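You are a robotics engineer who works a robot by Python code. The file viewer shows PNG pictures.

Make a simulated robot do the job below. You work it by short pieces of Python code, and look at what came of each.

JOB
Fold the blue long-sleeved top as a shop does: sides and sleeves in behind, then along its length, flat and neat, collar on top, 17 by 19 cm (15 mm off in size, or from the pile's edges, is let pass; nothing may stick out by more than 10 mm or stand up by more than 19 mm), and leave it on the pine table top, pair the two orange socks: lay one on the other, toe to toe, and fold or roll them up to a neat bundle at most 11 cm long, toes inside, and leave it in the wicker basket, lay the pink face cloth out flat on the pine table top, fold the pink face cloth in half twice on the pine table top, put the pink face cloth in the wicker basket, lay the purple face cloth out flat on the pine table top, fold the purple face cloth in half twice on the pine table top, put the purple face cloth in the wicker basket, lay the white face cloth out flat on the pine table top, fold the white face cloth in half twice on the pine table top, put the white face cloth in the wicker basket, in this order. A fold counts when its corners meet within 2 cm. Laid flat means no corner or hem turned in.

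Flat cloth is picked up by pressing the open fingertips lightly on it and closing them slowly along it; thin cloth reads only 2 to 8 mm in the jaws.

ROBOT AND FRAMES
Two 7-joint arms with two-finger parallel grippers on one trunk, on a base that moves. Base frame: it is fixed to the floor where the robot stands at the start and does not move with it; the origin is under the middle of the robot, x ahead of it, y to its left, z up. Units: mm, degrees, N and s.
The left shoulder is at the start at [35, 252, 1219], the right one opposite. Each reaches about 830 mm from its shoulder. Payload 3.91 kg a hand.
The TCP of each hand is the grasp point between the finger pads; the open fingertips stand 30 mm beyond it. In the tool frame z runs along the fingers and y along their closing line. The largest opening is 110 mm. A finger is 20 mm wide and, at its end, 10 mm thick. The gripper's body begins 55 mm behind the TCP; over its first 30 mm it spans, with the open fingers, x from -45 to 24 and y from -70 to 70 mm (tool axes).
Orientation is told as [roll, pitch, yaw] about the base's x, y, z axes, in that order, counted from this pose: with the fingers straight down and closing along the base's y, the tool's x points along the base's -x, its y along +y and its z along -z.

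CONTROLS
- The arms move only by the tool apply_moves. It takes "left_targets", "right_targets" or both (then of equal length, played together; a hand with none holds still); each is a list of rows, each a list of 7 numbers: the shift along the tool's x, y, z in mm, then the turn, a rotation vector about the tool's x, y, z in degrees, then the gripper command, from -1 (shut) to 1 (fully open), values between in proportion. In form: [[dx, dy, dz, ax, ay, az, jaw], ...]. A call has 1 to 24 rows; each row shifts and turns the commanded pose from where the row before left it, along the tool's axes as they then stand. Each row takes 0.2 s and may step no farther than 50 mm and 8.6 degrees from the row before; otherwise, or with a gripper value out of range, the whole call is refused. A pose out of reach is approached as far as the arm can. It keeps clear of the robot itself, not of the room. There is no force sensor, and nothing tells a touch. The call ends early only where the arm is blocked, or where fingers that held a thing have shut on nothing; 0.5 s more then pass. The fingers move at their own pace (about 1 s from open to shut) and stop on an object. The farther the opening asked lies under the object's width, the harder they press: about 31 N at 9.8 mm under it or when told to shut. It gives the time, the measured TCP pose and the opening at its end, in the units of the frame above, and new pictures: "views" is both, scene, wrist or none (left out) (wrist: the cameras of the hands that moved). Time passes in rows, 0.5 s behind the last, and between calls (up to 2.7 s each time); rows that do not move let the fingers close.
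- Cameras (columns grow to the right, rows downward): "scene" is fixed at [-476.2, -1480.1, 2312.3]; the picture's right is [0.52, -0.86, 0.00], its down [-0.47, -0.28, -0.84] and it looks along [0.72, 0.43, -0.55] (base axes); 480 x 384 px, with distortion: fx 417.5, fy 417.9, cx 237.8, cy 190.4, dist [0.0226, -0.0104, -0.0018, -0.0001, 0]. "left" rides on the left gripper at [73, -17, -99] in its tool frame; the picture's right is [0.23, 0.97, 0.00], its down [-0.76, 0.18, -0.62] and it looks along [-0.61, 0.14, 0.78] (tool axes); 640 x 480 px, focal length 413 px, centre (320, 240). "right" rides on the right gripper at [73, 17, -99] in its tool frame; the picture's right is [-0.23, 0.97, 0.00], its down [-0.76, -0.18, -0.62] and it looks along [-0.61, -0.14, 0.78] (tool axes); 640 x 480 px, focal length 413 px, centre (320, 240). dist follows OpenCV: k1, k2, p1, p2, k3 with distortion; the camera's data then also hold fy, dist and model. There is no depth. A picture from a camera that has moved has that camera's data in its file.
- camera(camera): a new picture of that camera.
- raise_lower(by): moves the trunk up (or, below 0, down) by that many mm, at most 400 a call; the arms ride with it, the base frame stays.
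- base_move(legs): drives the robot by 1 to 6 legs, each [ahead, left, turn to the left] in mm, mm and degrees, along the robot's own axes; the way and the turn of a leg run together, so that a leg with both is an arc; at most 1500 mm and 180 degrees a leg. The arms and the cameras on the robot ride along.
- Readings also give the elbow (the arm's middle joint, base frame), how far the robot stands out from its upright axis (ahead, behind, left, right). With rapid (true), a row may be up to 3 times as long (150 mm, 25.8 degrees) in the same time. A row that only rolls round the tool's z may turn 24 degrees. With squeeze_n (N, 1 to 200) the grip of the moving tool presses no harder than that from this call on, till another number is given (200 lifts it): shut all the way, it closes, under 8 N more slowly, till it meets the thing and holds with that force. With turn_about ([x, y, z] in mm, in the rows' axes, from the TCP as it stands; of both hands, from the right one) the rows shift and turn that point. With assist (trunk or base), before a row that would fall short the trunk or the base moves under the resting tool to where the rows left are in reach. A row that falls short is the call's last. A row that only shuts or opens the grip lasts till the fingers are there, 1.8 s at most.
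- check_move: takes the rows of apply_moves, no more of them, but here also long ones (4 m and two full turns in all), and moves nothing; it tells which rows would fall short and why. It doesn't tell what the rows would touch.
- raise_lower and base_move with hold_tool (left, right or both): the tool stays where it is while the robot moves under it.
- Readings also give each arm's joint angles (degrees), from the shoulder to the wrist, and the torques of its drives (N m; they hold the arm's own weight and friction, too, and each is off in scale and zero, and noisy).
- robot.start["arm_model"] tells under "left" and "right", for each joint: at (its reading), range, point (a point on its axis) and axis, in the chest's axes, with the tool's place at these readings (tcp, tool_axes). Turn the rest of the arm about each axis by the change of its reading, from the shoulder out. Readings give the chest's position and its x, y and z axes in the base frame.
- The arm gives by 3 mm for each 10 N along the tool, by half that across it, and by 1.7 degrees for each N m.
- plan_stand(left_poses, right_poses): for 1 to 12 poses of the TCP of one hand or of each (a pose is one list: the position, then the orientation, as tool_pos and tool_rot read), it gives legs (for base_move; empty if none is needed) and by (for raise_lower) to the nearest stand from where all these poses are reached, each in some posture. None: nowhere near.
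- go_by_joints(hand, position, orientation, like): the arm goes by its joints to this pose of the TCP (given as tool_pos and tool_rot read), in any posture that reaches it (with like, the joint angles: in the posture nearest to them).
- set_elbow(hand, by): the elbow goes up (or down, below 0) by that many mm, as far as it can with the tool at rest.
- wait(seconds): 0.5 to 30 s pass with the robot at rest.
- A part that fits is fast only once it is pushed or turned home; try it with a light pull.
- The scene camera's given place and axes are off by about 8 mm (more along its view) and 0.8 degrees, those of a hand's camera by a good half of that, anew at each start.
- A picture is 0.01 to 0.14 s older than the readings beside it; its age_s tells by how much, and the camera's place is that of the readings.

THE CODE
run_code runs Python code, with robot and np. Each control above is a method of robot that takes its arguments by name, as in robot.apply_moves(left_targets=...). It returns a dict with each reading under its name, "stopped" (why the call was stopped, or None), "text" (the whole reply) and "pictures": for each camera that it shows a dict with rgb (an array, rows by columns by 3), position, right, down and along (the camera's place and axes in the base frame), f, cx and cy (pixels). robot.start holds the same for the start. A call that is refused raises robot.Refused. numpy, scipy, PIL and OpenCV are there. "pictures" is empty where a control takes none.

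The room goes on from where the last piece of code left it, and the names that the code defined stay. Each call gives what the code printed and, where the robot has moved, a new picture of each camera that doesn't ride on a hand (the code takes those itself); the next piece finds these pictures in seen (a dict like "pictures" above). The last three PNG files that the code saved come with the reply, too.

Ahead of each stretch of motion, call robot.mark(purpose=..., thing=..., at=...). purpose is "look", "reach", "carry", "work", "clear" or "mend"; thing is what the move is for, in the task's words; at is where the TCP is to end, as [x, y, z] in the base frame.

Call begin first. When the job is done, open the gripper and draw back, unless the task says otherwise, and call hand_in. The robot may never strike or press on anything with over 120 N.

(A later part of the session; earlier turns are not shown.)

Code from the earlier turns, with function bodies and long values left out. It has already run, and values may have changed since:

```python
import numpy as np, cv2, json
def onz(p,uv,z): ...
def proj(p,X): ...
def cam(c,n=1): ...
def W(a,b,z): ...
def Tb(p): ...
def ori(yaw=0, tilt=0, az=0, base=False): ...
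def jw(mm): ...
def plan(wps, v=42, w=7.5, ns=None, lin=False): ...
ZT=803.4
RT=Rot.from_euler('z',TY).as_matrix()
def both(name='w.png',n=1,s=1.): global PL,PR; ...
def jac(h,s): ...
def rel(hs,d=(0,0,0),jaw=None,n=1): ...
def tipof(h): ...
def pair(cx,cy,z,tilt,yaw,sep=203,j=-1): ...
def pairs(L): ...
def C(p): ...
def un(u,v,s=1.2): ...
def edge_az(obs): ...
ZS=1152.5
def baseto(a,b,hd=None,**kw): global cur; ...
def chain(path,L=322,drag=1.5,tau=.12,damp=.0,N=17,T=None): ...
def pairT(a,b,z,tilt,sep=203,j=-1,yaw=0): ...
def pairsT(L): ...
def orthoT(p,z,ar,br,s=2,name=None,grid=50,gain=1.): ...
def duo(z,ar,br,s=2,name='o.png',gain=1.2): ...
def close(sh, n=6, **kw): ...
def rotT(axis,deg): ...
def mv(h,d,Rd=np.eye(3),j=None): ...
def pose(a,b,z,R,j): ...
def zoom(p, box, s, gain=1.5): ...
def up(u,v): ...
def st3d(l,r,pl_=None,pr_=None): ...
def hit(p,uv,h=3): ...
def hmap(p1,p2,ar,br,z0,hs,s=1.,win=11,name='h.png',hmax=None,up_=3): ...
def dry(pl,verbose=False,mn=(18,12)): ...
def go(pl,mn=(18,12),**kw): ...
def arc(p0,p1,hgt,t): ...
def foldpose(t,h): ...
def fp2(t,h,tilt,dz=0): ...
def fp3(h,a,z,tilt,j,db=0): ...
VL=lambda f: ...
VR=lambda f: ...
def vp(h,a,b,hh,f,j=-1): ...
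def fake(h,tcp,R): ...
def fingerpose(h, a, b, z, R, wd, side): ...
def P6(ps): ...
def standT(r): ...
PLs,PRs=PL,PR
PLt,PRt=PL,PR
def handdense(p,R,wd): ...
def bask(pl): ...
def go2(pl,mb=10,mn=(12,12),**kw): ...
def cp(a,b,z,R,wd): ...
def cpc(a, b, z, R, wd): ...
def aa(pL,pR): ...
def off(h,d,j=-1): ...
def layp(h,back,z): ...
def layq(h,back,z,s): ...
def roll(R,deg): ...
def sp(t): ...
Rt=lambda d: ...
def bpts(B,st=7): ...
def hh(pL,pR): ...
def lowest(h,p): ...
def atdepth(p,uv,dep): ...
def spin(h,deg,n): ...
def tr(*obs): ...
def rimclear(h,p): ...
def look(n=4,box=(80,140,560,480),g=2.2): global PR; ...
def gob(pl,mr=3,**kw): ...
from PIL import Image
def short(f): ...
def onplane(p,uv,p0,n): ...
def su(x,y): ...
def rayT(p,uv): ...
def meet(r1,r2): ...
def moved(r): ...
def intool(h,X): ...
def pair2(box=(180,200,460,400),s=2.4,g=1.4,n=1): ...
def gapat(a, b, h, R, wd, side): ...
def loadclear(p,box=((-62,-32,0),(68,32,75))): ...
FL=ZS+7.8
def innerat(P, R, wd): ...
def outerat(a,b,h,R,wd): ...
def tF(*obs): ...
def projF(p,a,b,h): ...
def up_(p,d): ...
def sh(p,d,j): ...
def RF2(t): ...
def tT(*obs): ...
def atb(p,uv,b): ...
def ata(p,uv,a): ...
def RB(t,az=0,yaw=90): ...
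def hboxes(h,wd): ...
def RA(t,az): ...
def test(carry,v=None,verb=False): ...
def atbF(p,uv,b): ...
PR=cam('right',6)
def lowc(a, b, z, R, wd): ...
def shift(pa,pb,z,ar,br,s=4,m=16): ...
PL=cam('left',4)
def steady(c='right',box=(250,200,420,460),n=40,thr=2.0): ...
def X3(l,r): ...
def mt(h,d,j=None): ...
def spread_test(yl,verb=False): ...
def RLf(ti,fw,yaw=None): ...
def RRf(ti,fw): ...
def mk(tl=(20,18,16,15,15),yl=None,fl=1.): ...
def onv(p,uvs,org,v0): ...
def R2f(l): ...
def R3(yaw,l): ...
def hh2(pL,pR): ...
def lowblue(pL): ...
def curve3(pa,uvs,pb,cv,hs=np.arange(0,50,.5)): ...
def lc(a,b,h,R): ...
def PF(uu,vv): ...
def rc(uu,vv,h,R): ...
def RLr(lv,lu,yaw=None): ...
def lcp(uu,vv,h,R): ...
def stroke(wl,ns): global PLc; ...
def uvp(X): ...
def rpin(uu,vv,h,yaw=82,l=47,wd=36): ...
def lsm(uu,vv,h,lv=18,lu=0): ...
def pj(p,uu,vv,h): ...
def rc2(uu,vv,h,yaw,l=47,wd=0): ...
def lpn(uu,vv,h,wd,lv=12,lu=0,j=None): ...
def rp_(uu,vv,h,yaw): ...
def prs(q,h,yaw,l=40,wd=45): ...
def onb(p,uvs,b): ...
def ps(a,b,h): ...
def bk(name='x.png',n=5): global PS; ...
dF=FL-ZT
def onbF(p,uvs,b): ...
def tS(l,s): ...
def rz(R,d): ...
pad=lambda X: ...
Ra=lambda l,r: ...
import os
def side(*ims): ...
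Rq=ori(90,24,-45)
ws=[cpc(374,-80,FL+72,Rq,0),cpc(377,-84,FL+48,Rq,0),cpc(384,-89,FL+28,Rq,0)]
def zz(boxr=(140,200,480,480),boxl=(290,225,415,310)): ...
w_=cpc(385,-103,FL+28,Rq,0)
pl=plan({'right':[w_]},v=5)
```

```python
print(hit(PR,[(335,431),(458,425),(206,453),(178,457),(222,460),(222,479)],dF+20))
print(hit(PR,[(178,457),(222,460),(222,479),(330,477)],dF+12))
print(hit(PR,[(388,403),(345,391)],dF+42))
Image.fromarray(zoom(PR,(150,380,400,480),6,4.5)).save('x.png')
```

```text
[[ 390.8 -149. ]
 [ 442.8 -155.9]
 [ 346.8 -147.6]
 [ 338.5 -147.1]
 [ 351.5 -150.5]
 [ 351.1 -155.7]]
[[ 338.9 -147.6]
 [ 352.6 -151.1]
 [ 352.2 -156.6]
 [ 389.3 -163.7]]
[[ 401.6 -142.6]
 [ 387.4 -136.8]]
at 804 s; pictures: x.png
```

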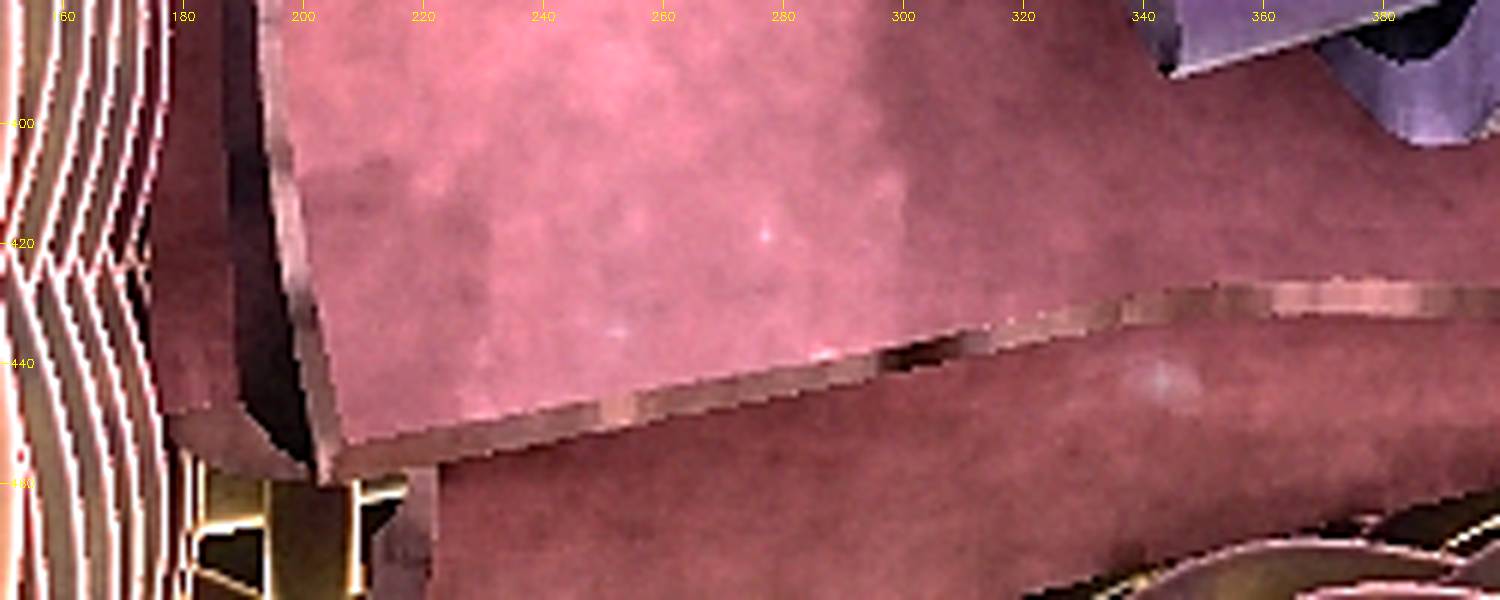

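```python
ws=[cpc(385,-111,FL+28,Rq,0),cpc(383,-111,FL+34,Rq,0),cpc(376,-108,FL+56,Rq,0),cpc(378,-106,FL+84,ori(90,28,-25),jw(0)*0)]
ws=[(w_[0],w_[1],-1) for w_ in ws]
print([rimclear('right',w_)[0] for w_ in ws])
robot.mark(purpose='mend',thing='purple face cloth',at=list(ws[-1][0]))
pl=plan({'right':ws},v=[4,8,12,14])
gob(pl,mr=1); bk(); zz((100,180,480,480))
```

```text
[5, 5, 4, 21]
rim 4
right min clear shelf/upper/table/wall [ 35.  58. 421. 174.] ikerr 0.1 q_end [108.  60. -70.  68.  69. -94. -87.] elb [ 454. -848. 1301.]
rows 7 room 58 arm-arm 268.0 270.0 at 0 | every row is in reach | OK
t 806.0 stopped None
  left tip(T) [ 236.6  306.3 1381.7] dev [ 1.5  1.3 -0.3] 0.4 w 64.2 elb(T) [ 124.  651. 1395.] q [120, -6, -59, 66, 92, -95, 14] tq [18.7, 3.0, 6.2, 0.3, -0.1, 0.4, 0.1]
  right tip(T) [ 377.4 -106.6 1251.3] dev [-0.7 -0.7  1.6] 0.3 w 0.0 elb(T) [   9.  -68. 1303.] q [109, 61, -72, 68, 70, -94, -87] tq [16.9, -1.8, 7.2, 1.8, -0.2, 0.5, 0.0]
at 806 s; pictures: scene, w.png, x.png, y.png
```

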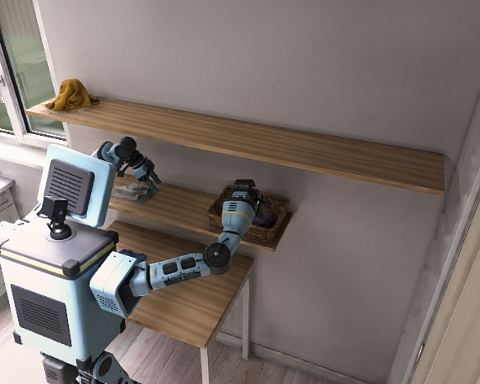

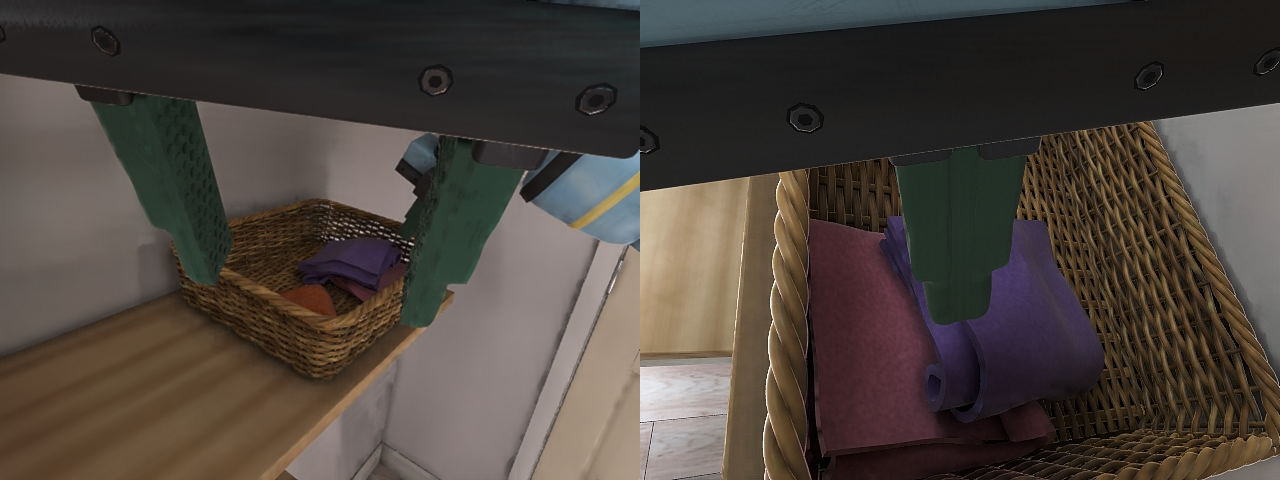

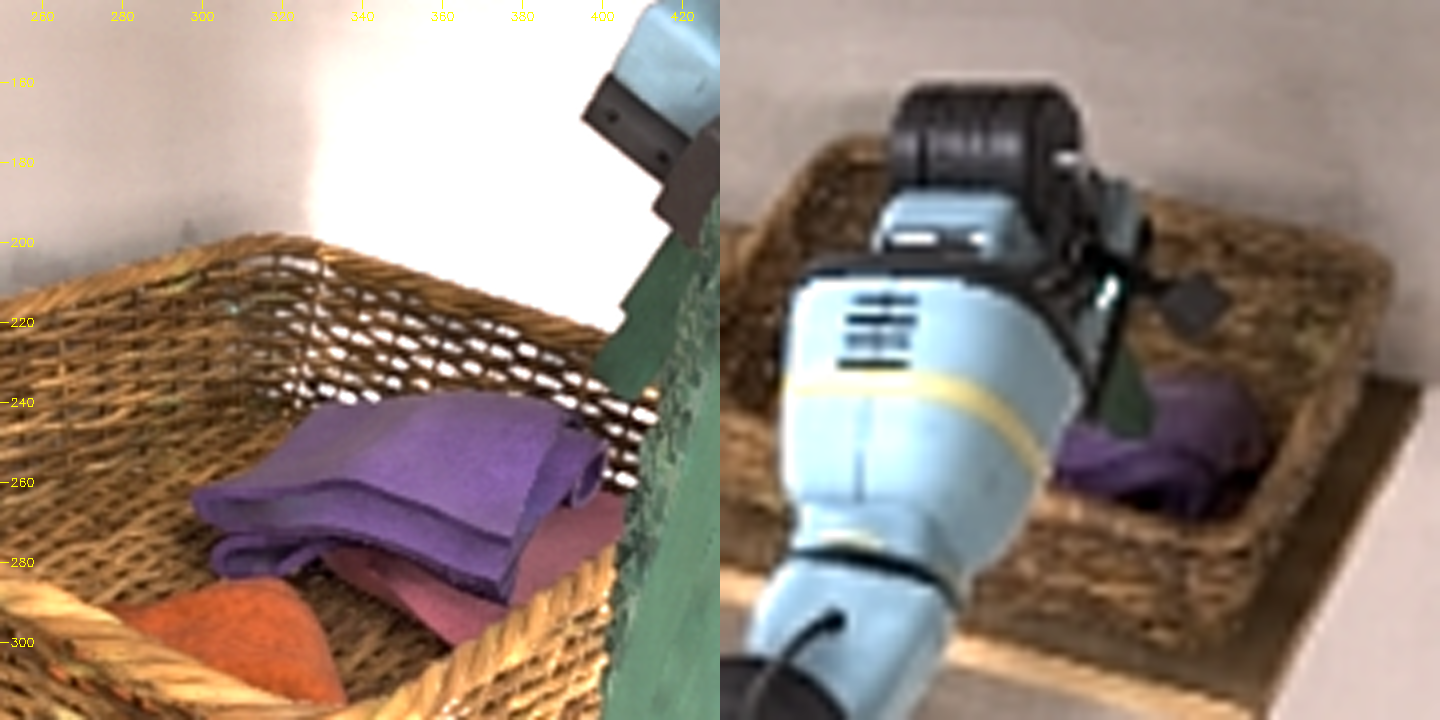

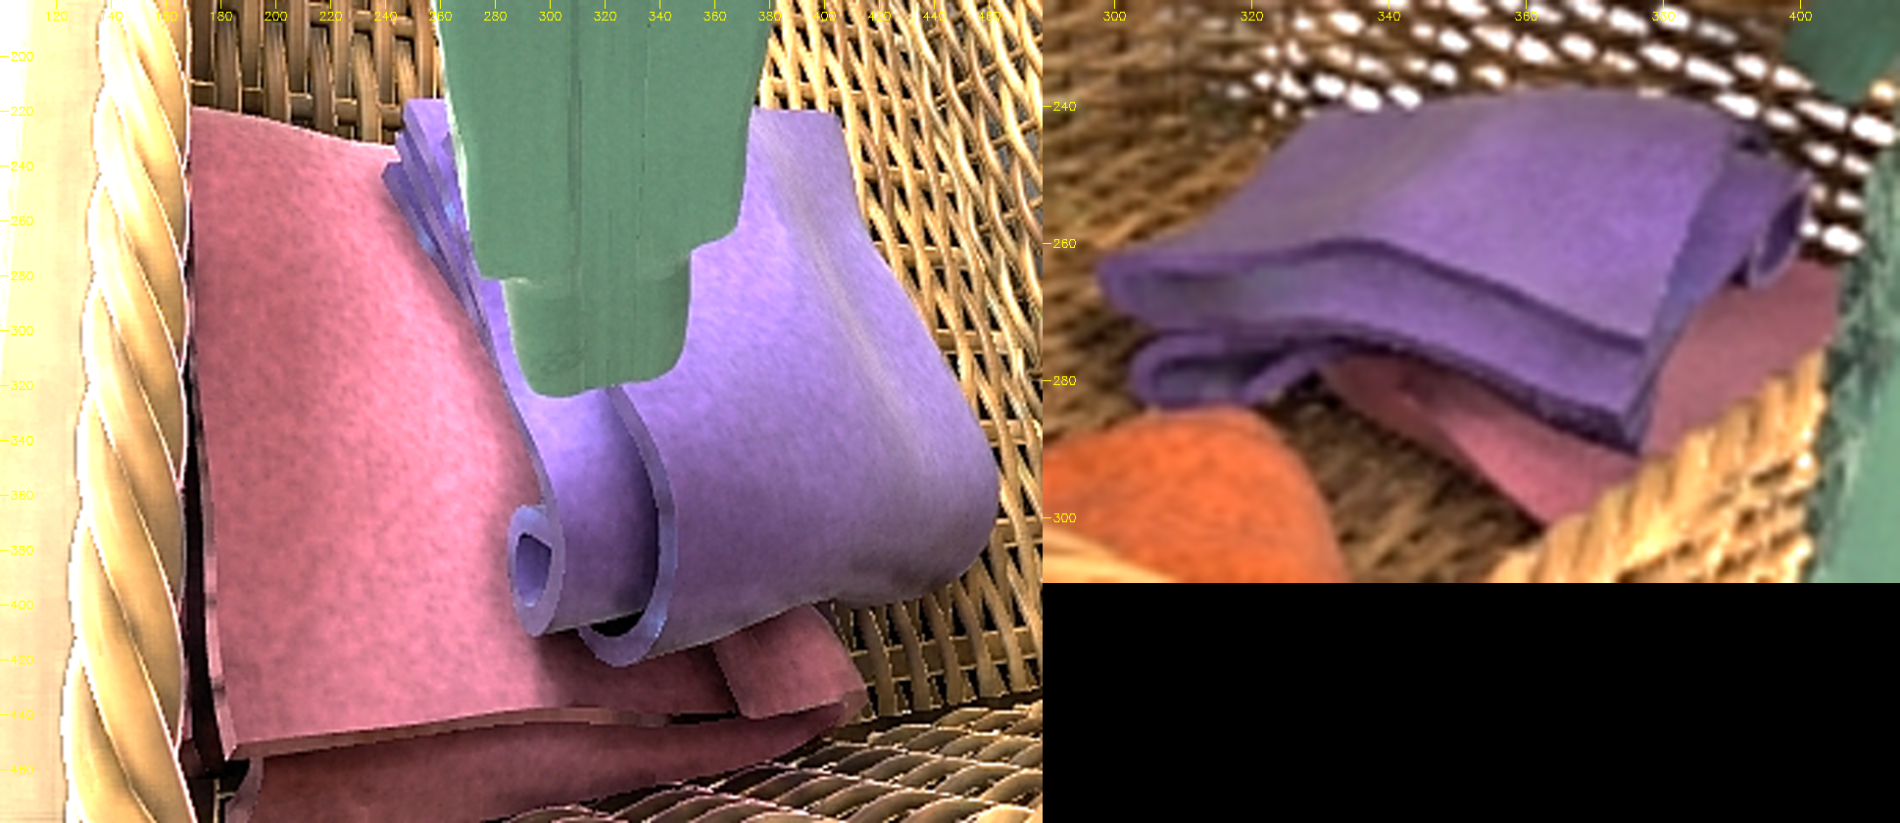

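```python
print('inner top',tF((PR,(303,378)),(PL,(400,250))))
print('inner low',tF((PR,(288,370)),(PL,(393,265))))
print('outer top',tF((PR,(343,365)),(PL,(391,243))))
print('c2',tF((PR,(248,216)),(PL,(374,284))),'c4',tF((PR,(241,240)),(PL,(376,290))))
print('far-left top loop',tF((PR,(405,220)),(PL,(298,263))))
print(onbF(PL,[(377,274)],-48),onbF(PL,[(336,260)],-42))
for uv in [(328,421),(296,411),(400,398),(440,393),(462,360)]:
    print(uv,[hit(PR,[uv],dF+h_)[0].tolist() for h_ in (20,35,50)])
for b_ in (-100,-120): print(b_,onbF(PL,[(330,241),(345,240),(355,238),(370,237.5),(385,240)],b_))
```

```text
inner top (array([ 381.8, -129.9,   63.2]), [2.0, 2.0])
inner low (array([ 385.8, -122.2,   39.9]), [3.1, 3.1])
outer top (array([ 396.8, -127.5,   70.2]), [1.8, 1.8])
c2 (array([374.8, -43.7,  40.2]), [3.0, 3.0]) c4 (array([374. , -51.6,  28.4]), [3.2, 3.2])
far-left top loop (array([492. , -27.8,  32.8]), [2.1, 2.1])
[[372.0, -48.0, 53]] [[435.0, -42.0, 52]]
(328, 421) [[416.5, -143.5], [407.9, -144.4], [399.4, -145.2]]
(296, 411) [[400.0, -137.0], [392.7, -138.3], [385.5, -139.7]]
(400, 398) [[464.0, -137.6], [451.8, -138.9], [439.6, -140.3]]
(440, 393) [[494.3, -137.9], [479.7, -139.2], [465.1, -140.5]]
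(462, 360) [[520.9, -120.3], [504.2, -123.0], [487.6, -125.7]]
-100 [[486.0, -100.0, 49], [459.0, -100.0, 60], [442.0, -100.0, 69], [418.0, -100.0, 78], [393.0, -100.0, 82]]
-120 [[498.0, -120.0, 40], [471.0, -120.0, 51], [453.0, -120.0, 60], [428.0, -120.0, 69], [402.0, -120.0, 74]]
at 806 s; pictures: none, as the robot has not moved
```

```python
ws=[cpc(408,-117,FL+82,ori(90,28,-5),26),cpc(421,-116,FL+68,ori(90,24,0),26),cpc(422,-108,FL+55,ori(90,21,0),26),cpc(422,-101,FL+46,ori(90,19,0),26)]
print([rimclear('right',w_)[0] for w_ in ws])
robot.mark(purpose='mend',thing='purple face cloth',at=list(ws[-1][0]))
pl=plan({'right':ws},v=[16,12,7,6])
gob(pl,mr=1); bk(); zz((100,150,500,480))
```

```text
[30, 36, 34, 32]
rim 21
right min clear shelf/upper/table/wall [ 53.  52. 426. 142.] ikerr 0.1 q_end [ 109.   45.  -71.   34.   76.  -93. -102.] elb [ 509. -779. 1317.]
rows 9 room 52 arm-arm 286.0 256.0 at 9 | every row is in reach | OK
t 808.3 stopped None
  left tip(T) [ 236.4  306.3 1382. ] dev [1.3 1.3 0. ] 0.4 w 64.2 elb(T) [ 124.  650. 1395.] q [120, -6, -59, 66, 92, -95, 14] tq [18.5, 2.9, 6.2, 0.5, -0.1, 0.4, 0.1]
  right tip(T) [ 421.8 -100.9 1214.3] dev [-0.2  0.1  1.1] 0.1 w 25.5 elb(T) [  76.   -6. 1317.] q [109, 45, -70, 34, 75, -93, -103] tq [20.4, -1.2, 4.6, 2.9, -0.0, 0.5, 0.0]
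at 808 s; pictures: scene, w.png, x.png, y.png
```

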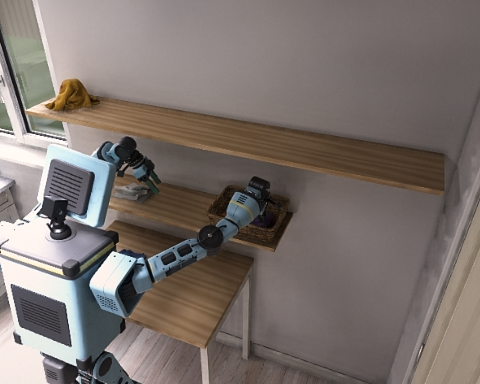

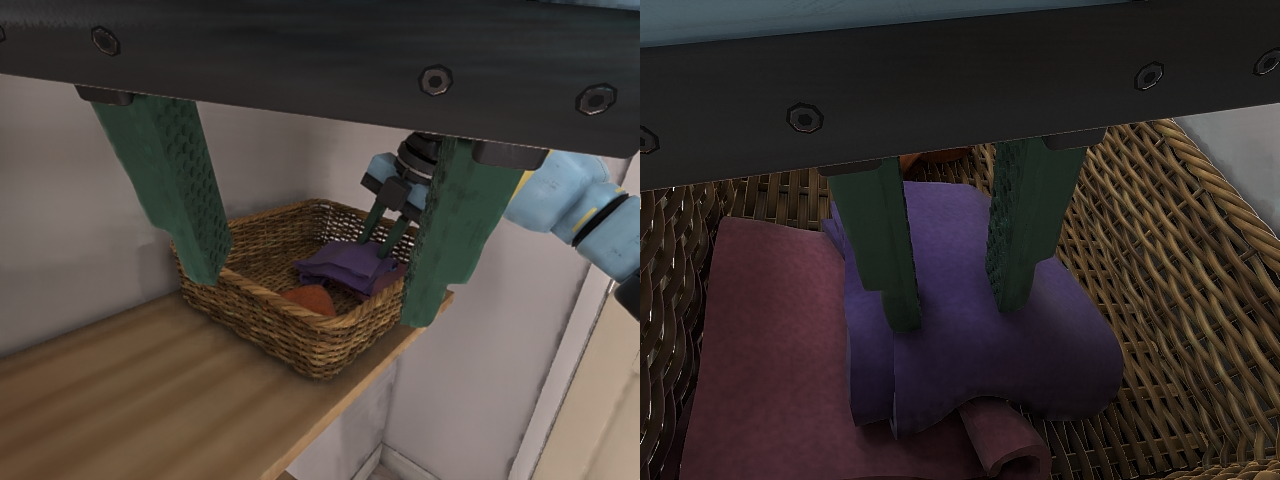

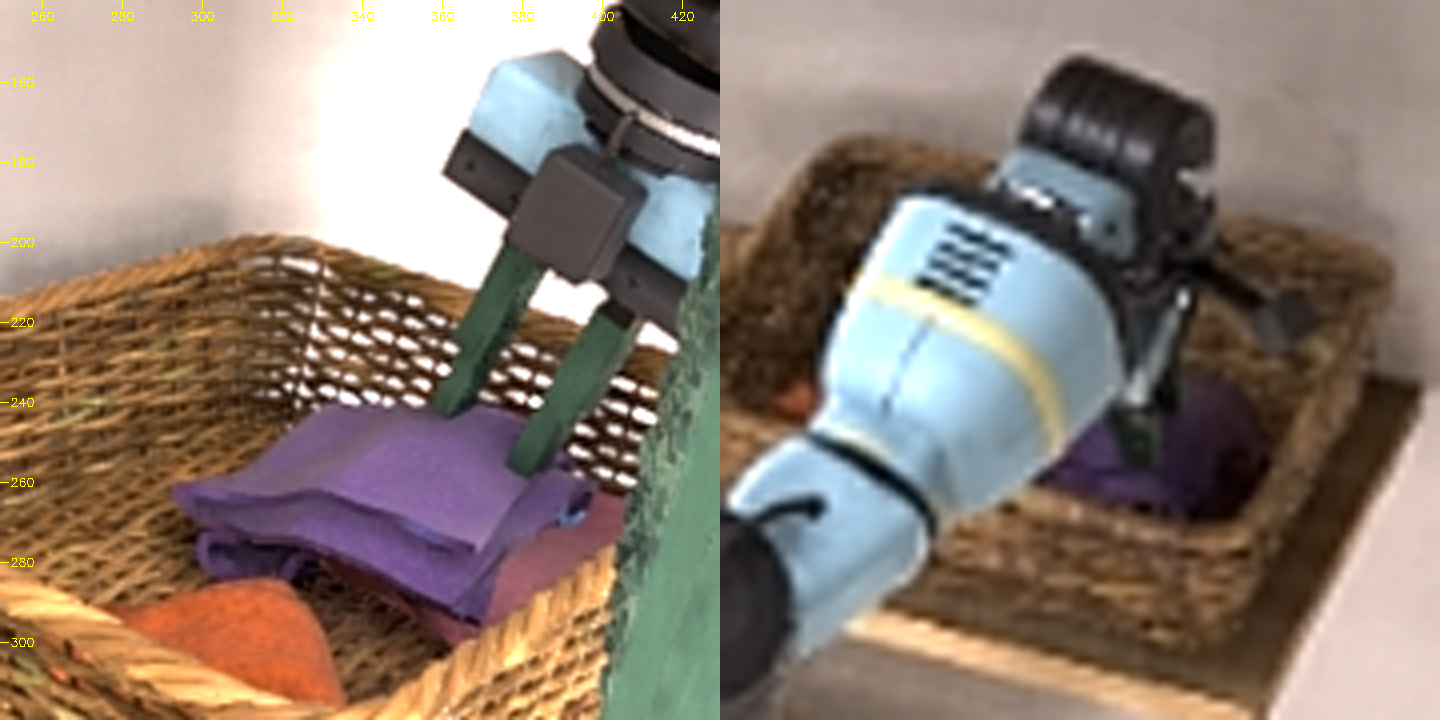

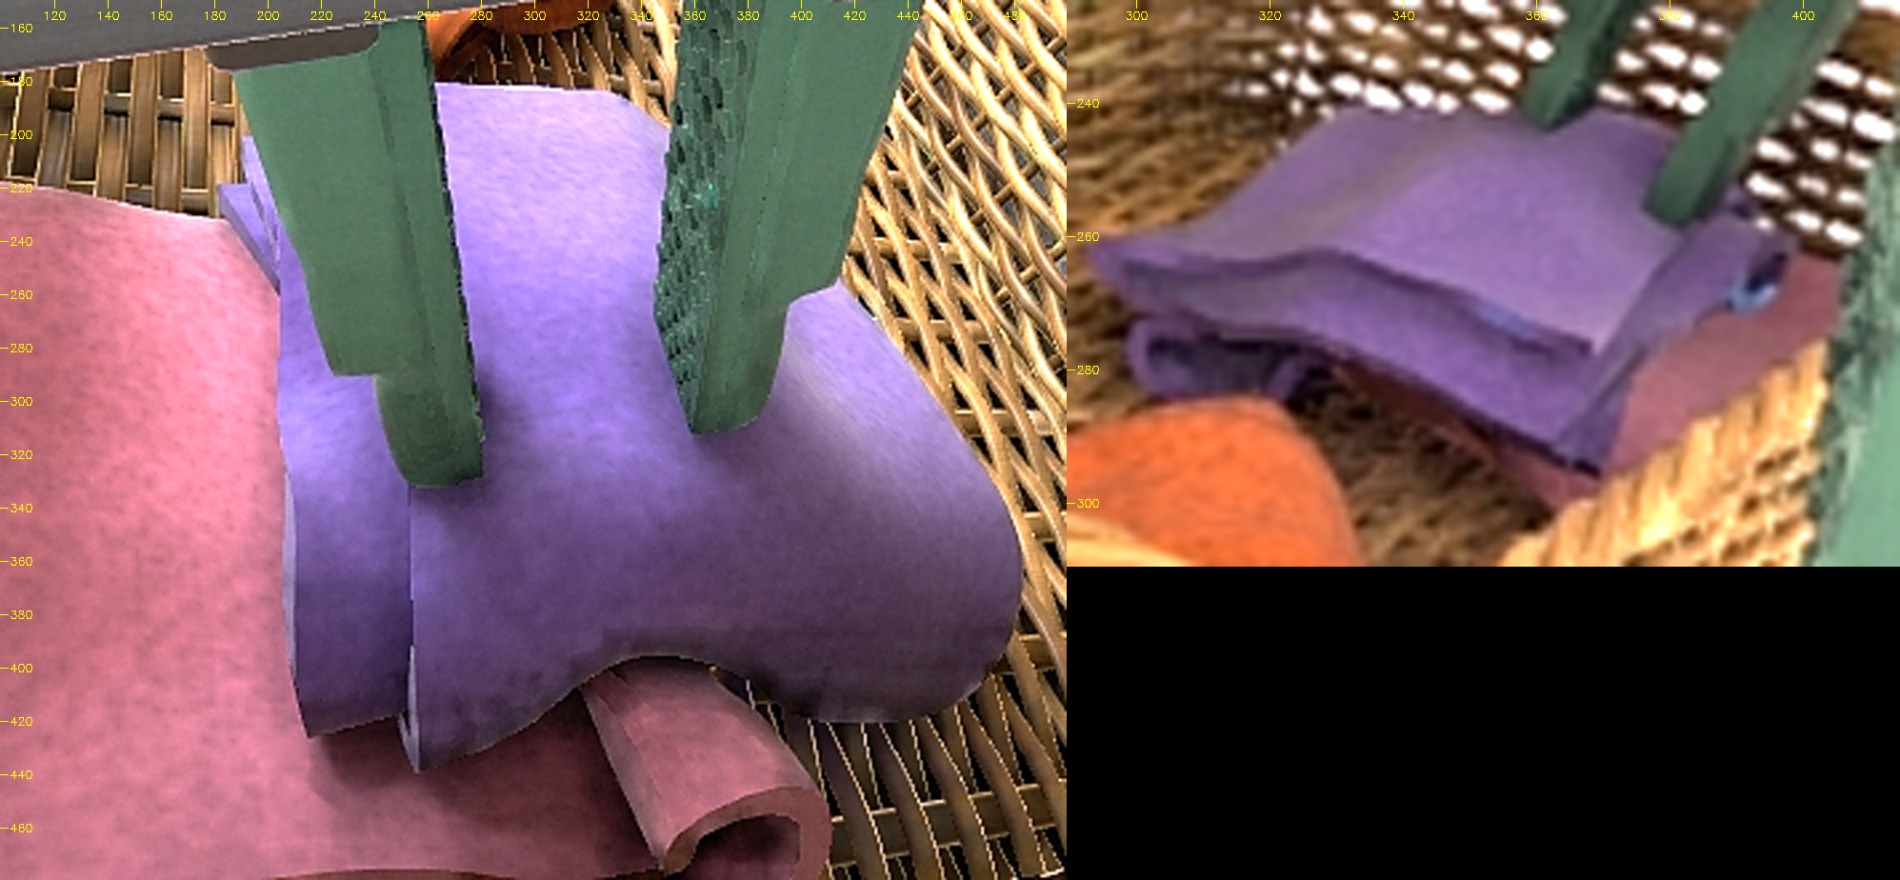

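```python
ws=[cpc(422,-100,FL+39,ori(90,18,0),26),cpc(422,-100,FL+39,ori(90,18,0),26),cpc(420,-100,FL+56,ori(90,21,0),26),cpc(405,-96,FL+88,ori(90,32,0),30)]
robot.mark(purpose='mend',thing='purple face cloth',at=list(ws[-1][0]))
pl=plan({'right':ws},ns=[2,1,2,2])
gob(pl,mr=1); bk(); zz((100,180,500,480))
```

```text
rim 29
right min clear shelf/upper/table/wall [ 46.  54. 426. 141.] ikerr 0.2 q_end [106.  58. -65.  60.  77. -88. -91.] elb [ 462. -841. 1300.]
rows 7 room 54 arm-arm 255.0 253.0 at 2 | every row is in reach | OK
t 810.2 stopped None
  left tip(T) [ 236.   306.2 1382.1] dev [0.9 1.2 0.1] 0.3 w 64.2 elb(T) [ 124.  650. 1395.] q [120, -6, -59, 66, 92, -95, 14] tq [18.5, 3.1, 6.1, 0.2, -0.2, 0.4, 0.1]
  right tip(T) [ 404.5  -96.7 1261.1] dev [-0.5 -0.5  0.7] 0.4 w 28.5 elb(T) [  20.  -61. 1298.] q [106, 58, -64, 60, 76, -88, -91] tq [17.8, -1.5, 6.7, 2.0, 0.0, 0.5, -0.0]
at 810 s; pictures: scene, w.png, x.png, y.png
```

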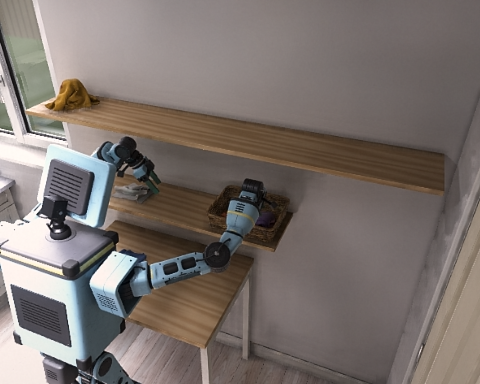

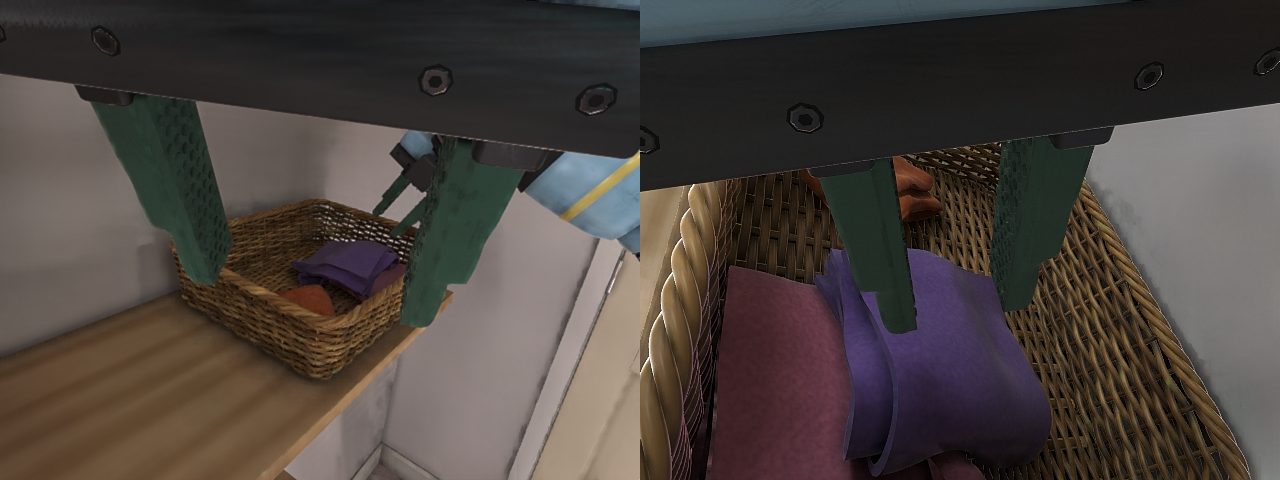

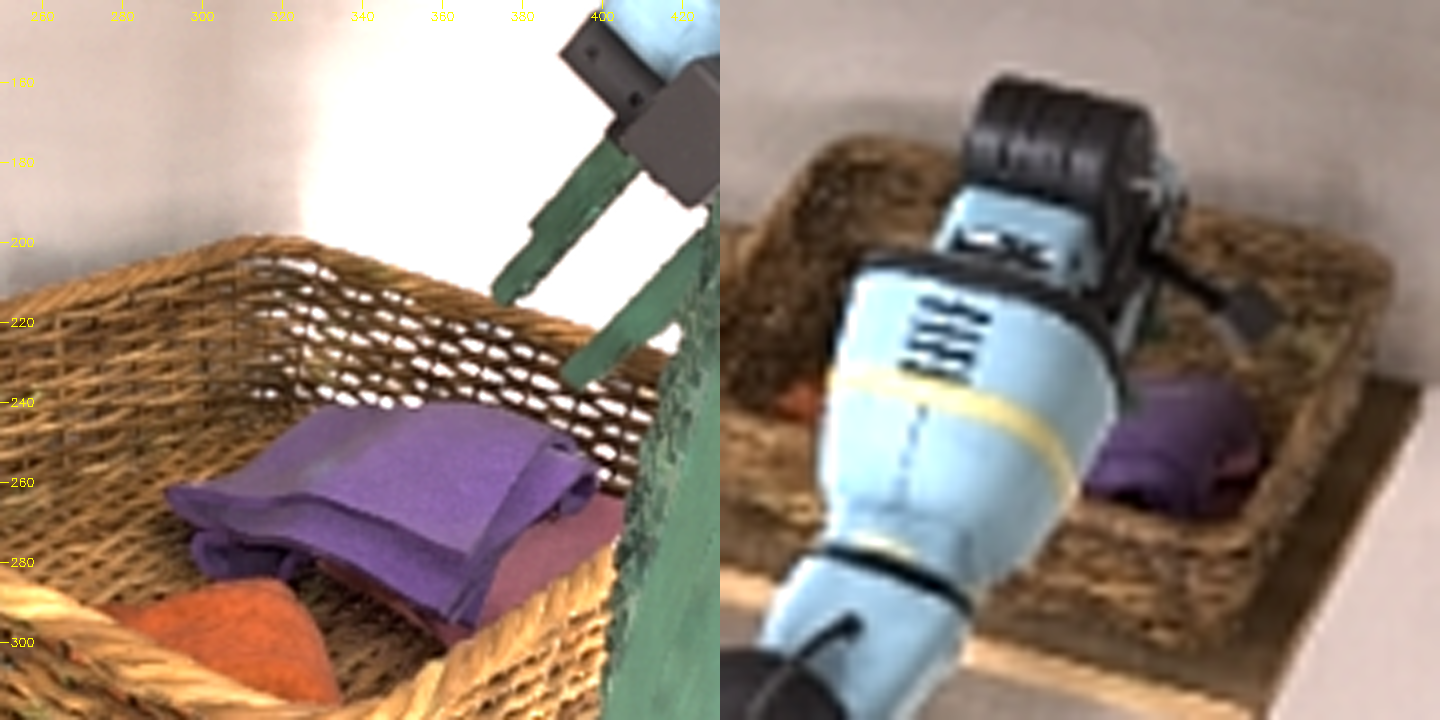

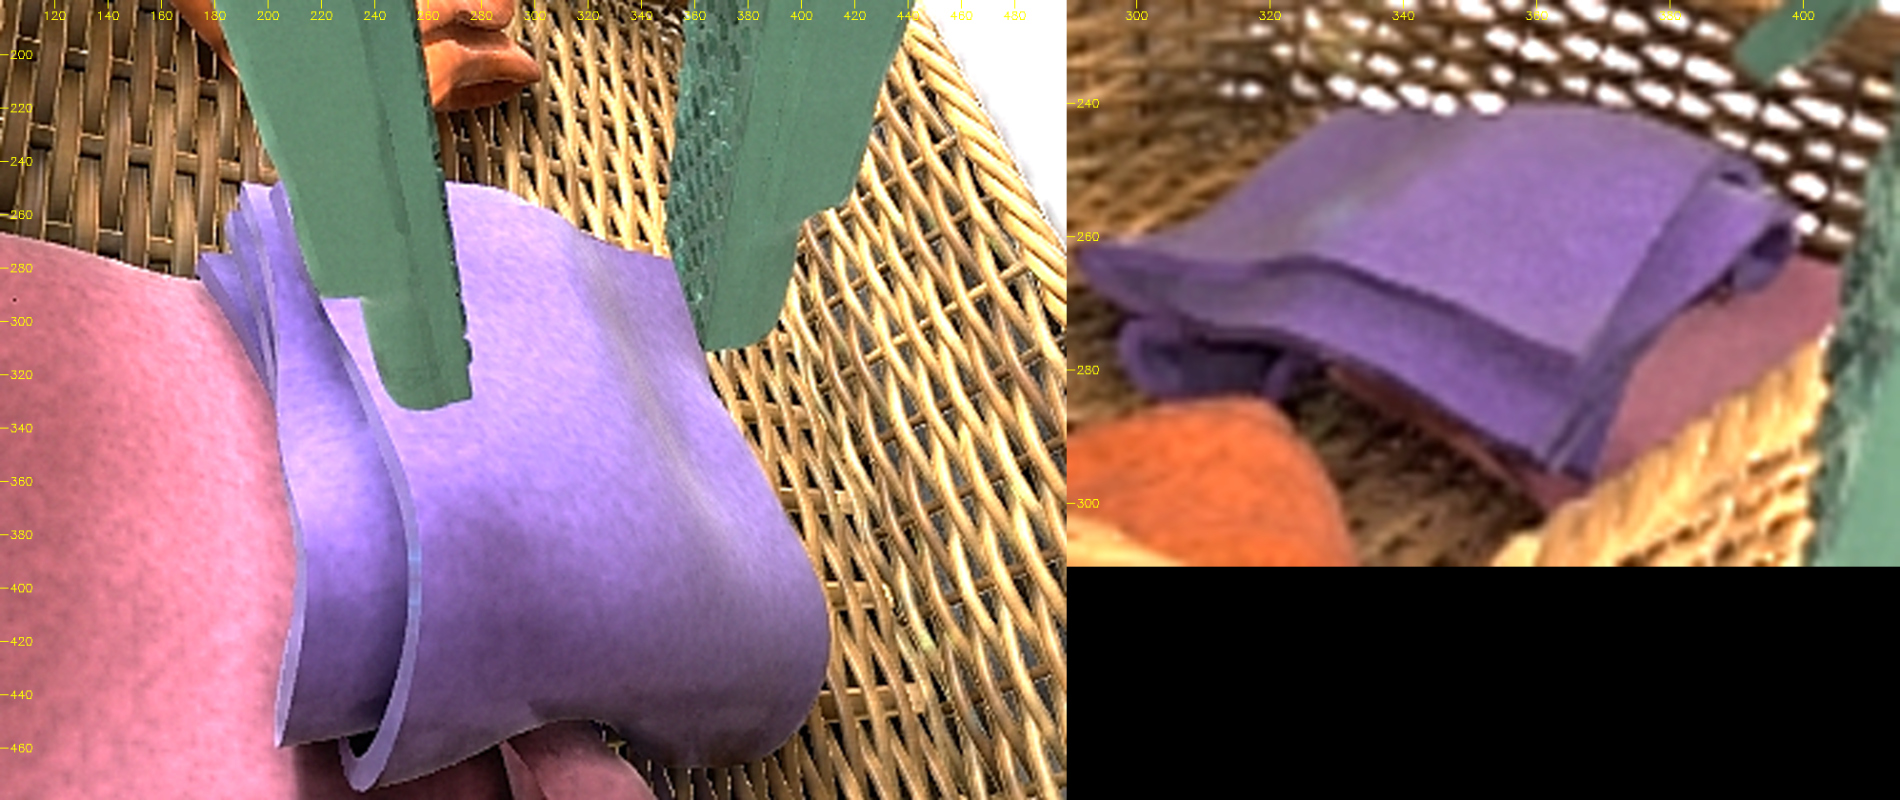

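```python
c1=tF((PR,(203,249)),(PL,(366.5,278)));c2=tF((PR,(191,249)),(PL,(361,292.5)));c3=tF((PR,(186,260)),(PL,(362.5,295)));c4=tF((PR,(175,275)),(PL,(367.5,296)))
for c_ in (c1,c2,c3,c4): print(c_)
print([round(np.linalg.norm(a_[0]-b_[0]),1) for a_,b_ in [(c1,c2),(c1,c3),(c1,c4),(c2,c4)]])
print('inner',tF((PR,(204,457)),(PL,(398,261))),'outer top',tF((PR,(255,420)),(PL,(388,247))))
print('far-left',tF((PR,(352,277)),(PL,(291,262))))
for b_ in (-100,-120): print(b_,onbF(PL,[(330,241),(345,241),(355,240.5),(368,240.5),(385,246)],b_))
Image.fromarray(side(zoom(PR,(160,235,230,305),12,3.2),zoom(PL,(335,260,390,305),18,2.8))).save('x.png')
```

```text
(array([384.5, -39.1,  47.3]), [3.0, 3.0])
(array([383.6, -26.8,  30.6]), [3.9, 3.9])
(array([382.6, -30.6,  25.6]), [3.7, 3.7])
(array([378.4, -38.6,  22.3]), [3.2, 3.2])
[np.float64(20.8), np.float64(23.4), np.float64(25.7), np.float64(15.3)]
inner (array([ 382.1, -132.2,   44.4]), [2.4, 2.4]) outer top (array([ 397.2, -125.4,   62.8]), [0.1, 0.1])
far-left (array([499.6, -24.2,  30.3]), [0.8, 0.8])
-100 [[485.0, -100.0, 50], [458.0, -100.0, 59], [441.0, -100.0, 65], [419.0, -100.0, 73], [391.0, -100.0, 73]]
-120 [[498.0, -120.0, 40], [470.0, -120.0, 50], [452.0, -120.0, 57], [429.0, -120.0, 64], [400.0, -120.0, 65]]
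at 810 s; pictures: x.png
```

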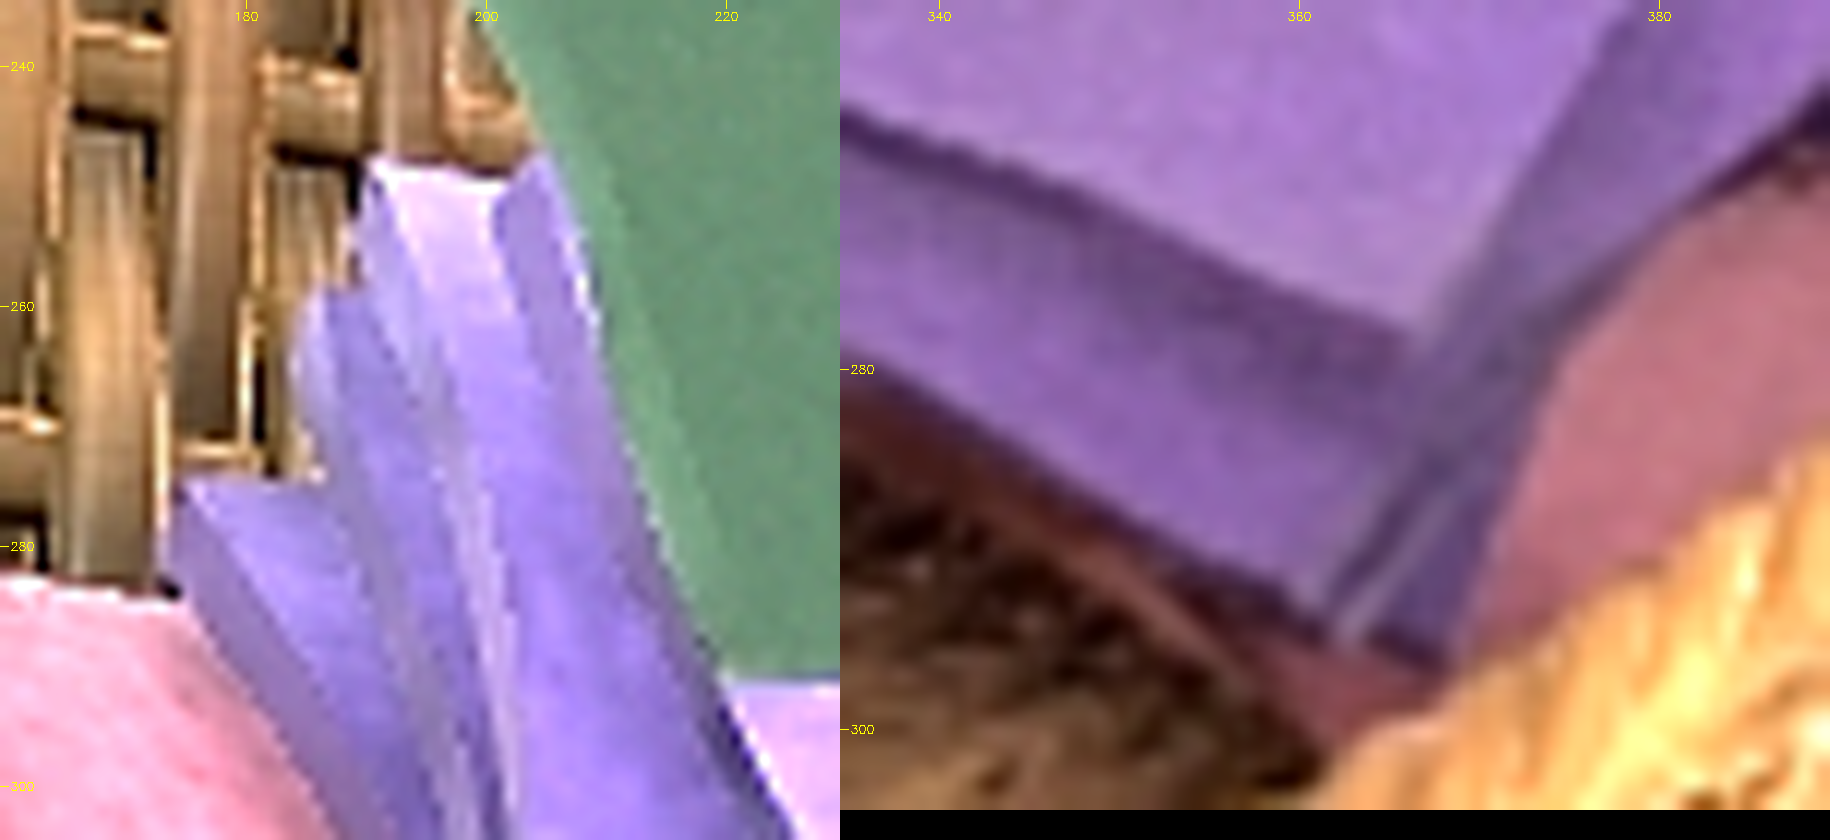

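```python
import linecache,re
ks=sorted([k for k in linecache.cache if re.match(r'code\d+$',k)],key=lambda k:int(k[4:]))
print(len(ks),ks[:3],ks[-3:])
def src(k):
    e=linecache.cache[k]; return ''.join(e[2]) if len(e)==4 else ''
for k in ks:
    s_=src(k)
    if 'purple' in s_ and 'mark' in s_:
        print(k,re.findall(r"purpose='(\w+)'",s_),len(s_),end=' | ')
```

```text
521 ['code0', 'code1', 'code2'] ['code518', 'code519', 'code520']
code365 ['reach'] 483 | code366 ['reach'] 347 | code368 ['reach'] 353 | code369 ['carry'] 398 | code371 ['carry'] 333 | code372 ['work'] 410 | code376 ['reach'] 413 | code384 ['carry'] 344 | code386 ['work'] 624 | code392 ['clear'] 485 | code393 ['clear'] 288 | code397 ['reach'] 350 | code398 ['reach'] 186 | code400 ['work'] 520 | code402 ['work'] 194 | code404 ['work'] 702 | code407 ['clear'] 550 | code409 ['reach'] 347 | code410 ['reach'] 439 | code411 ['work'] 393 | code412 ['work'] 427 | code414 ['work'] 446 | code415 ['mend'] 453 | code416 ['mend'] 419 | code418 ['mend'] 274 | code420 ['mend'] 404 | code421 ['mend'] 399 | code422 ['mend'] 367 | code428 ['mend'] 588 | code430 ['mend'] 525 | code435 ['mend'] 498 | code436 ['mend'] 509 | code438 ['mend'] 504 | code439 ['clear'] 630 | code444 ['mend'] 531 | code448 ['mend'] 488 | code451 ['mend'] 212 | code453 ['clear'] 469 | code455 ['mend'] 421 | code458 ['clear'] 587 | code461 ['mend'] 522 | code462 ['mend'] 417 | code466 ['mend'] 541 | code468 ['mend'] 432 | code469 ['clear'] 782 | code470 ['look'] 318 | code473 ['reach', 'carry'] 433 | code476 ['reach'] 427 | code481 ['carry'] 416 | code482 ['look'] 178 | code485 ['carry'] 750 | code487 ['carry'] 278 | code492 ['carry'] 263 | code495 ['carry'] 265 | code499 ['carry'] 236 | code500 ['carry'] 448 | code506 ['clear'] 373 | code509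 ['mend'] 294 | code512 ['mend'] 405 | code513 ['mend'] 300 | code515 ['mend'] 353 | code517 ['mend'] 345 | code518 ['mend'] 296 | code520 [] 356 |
at 810 s; pictures: none, as the robot has not moved
```

```python
PS=cam('scene',8)
Image.fromarray(cv2.resize(np.clip(PS['rgb'][160:220,95:185]*1.5,0,255).astype(np.uint8),None,fx=12,fy=12,interpolation=cv2.INTER_CUBIC)).save('x.png')
print([f for f in os.listdir('.')][:60])
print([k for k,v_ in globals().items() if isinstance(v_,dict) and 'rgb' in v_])
```

```text
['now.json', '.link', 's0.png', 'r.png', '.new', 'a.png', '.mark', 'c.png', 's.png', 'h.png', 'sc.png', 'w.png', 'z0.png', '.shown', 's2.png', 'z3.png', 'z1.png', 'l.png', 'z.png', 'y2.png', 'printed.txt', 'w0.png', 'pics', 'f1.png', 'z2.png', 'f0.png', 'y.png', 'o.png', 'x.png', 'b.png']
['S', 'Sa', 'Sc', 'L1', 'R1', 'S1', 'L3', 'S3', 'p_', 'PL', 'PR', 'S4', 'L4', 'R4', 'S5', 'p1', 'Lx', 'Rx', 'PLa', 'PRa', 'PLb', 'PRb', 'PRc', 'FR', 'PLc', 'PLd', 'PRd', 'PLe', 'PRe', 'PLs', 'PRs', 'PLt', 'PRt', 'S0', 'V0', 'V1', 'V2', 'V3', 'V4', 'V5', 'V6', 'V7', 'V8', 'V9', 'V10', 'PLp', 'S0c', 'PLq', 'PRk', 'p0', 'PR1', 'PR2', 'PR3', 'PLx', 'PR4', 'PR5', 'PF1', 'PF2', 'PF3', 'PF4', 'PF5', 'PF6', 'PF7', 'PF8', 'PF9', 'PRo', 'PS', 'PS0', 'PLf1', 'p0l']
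at 810 s; pictures: x.png
```

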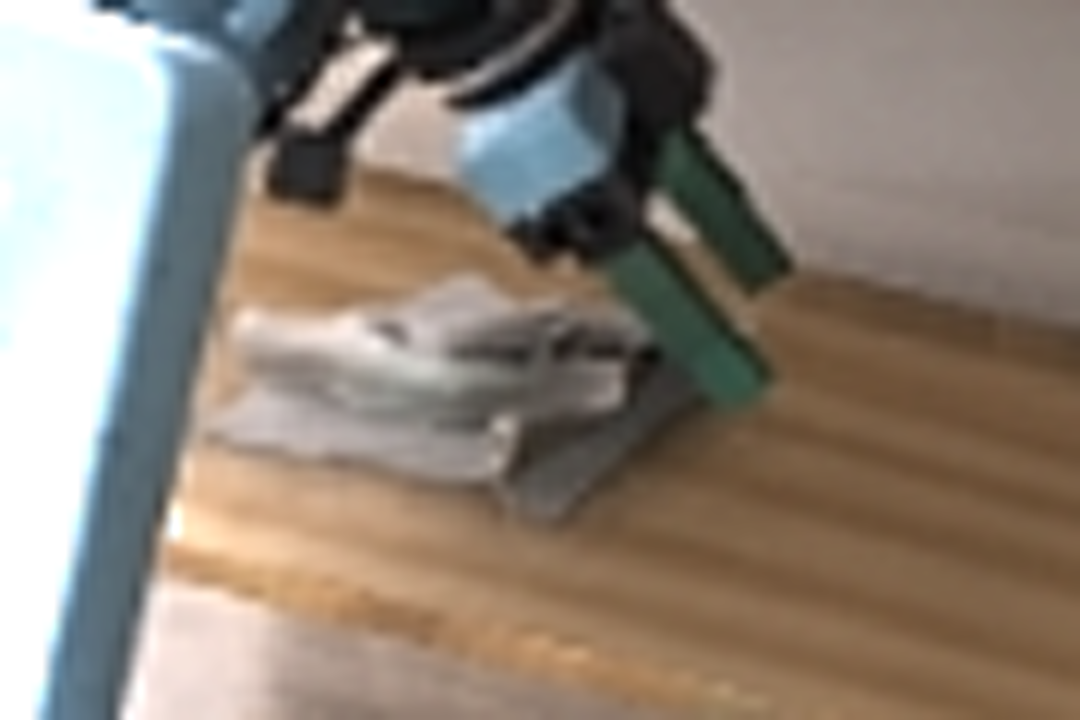

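```python
Xw=W(450,600,ZS+15)
good=[]
for k,v_ in list(globals().items()):
    if isinstance(v_,dict) and 'rgb' in v_ and v_['rgb'].shape[0]==480:
        try:
            d_=Xw-np.array(v_['position']); 
            if d_@np.array(v_['along'])>50:
                uv=proj(C(v_),Xw[None])[0]
                if 20<uv[0]<620 and 20<uv[1]<460 and v_['position'][2]>ZS+20: good.append(k);print(k,uv.round(),Tb(np.array(v_['position'])).round())
        except Exception as e: print(k,e)
print(len(os.listdir('pics')))
```

```text
L4 [352. 217.] [  24.  579. 1179.]
PLs [167. 192.] [ 129.  689. 1336.]
PRs [479. 188.] [ 130.  512. 1337.]
PLt [399. 235.] [ 129.  484. 1336.]
6396
at 810 s; pictures: none, as the robot has not moved
```

```python
def around(p,X,r=110,s=3.2,g=1.5):
    uv=proj(C(p),X[None])[0];u0,v0=639-uv[0],479-uv[1]
    x0=int(np.clip(u0-r,0,640-2*r));y0=int(np.clip(v0-r*.75,0,480-1.5*r))
    return zoom(p,(x0,y0,x0+2*r,y0+int(1.5*r)),s,g)
Image.fromarray(side(around(PLs,Xw,s=2.8),around(PLt,Xw,s=2.8),around(PRs,Xw,s=2.8))).save('x.png')
```

```text
at 810 s; pictures: x.png
```

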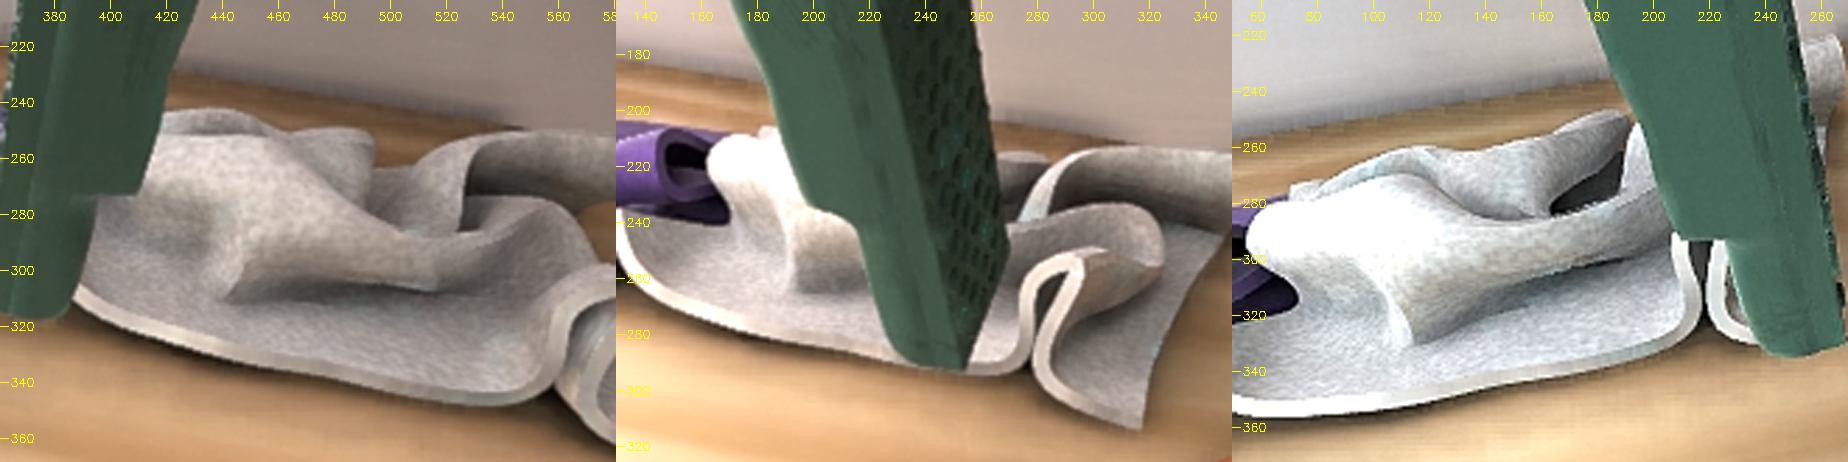

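```python
print(Tb(onz(C(PS),[(111.8,195.7),(140,203.7),(154,193)],ZS+3)).round())
print(hit(PLt,[(317,314),(338,262),(349,243)],ZS-ZT+2))
wr=[pose(385,-70,1284,ori(90,36,0),jw(32)),pose(312,50,1292,ori(90,32,15),jw(32)),pose(290,290,1262,ori(90,24,45),jw(32)),pose(372,498,1222,ori(90,18,62),jw(32))]
wl=[pose(232,370,1362,ori(-70,29,-65),jw(56)),pose(235,480,1305,ori(-78,26,-62),jw(44)),pose(290,620,1250,ori(-86,20,-58),jw(34)),pose(385,700,1222,ori(-90,15,-55),jw(32))]
pl=plan({'left':wl,'right':wr},v=[26,40,44,40])
print(min(rimclear('right',p_)[0] for p_ in pl['right'] if Tb(p_[0])[1]<300))
dry(pl,mn=(20,20))
```

```text
[[ 382.  688. 1156.]
 [ 376.  518. 1156.]
 [ 485.  506. 1156.]]
[[384.2 513.7]
 [475.8 512. ]
 [524.4 507.8]]
29
left min clear shelf/upper/table/wall [ 63.  35. 412. 161.] ikerr 0.0 q_end [ 101.   35.  -62.   71.   88. -105.  -53.] elb [ 417.  103. 1289.]
right min clear shelf/upper/table/wall [ 62.  50. 423. 174.] ikerr 0.3 q_end [107.   3. -71.  58.  90. -93. -34.] elb [ 553. -544. 1322.]
rows 18 room 39 arm-arm 303.0 154.0 at 18 | every row is in reach | OK
at 810 s; pictures: scene
```

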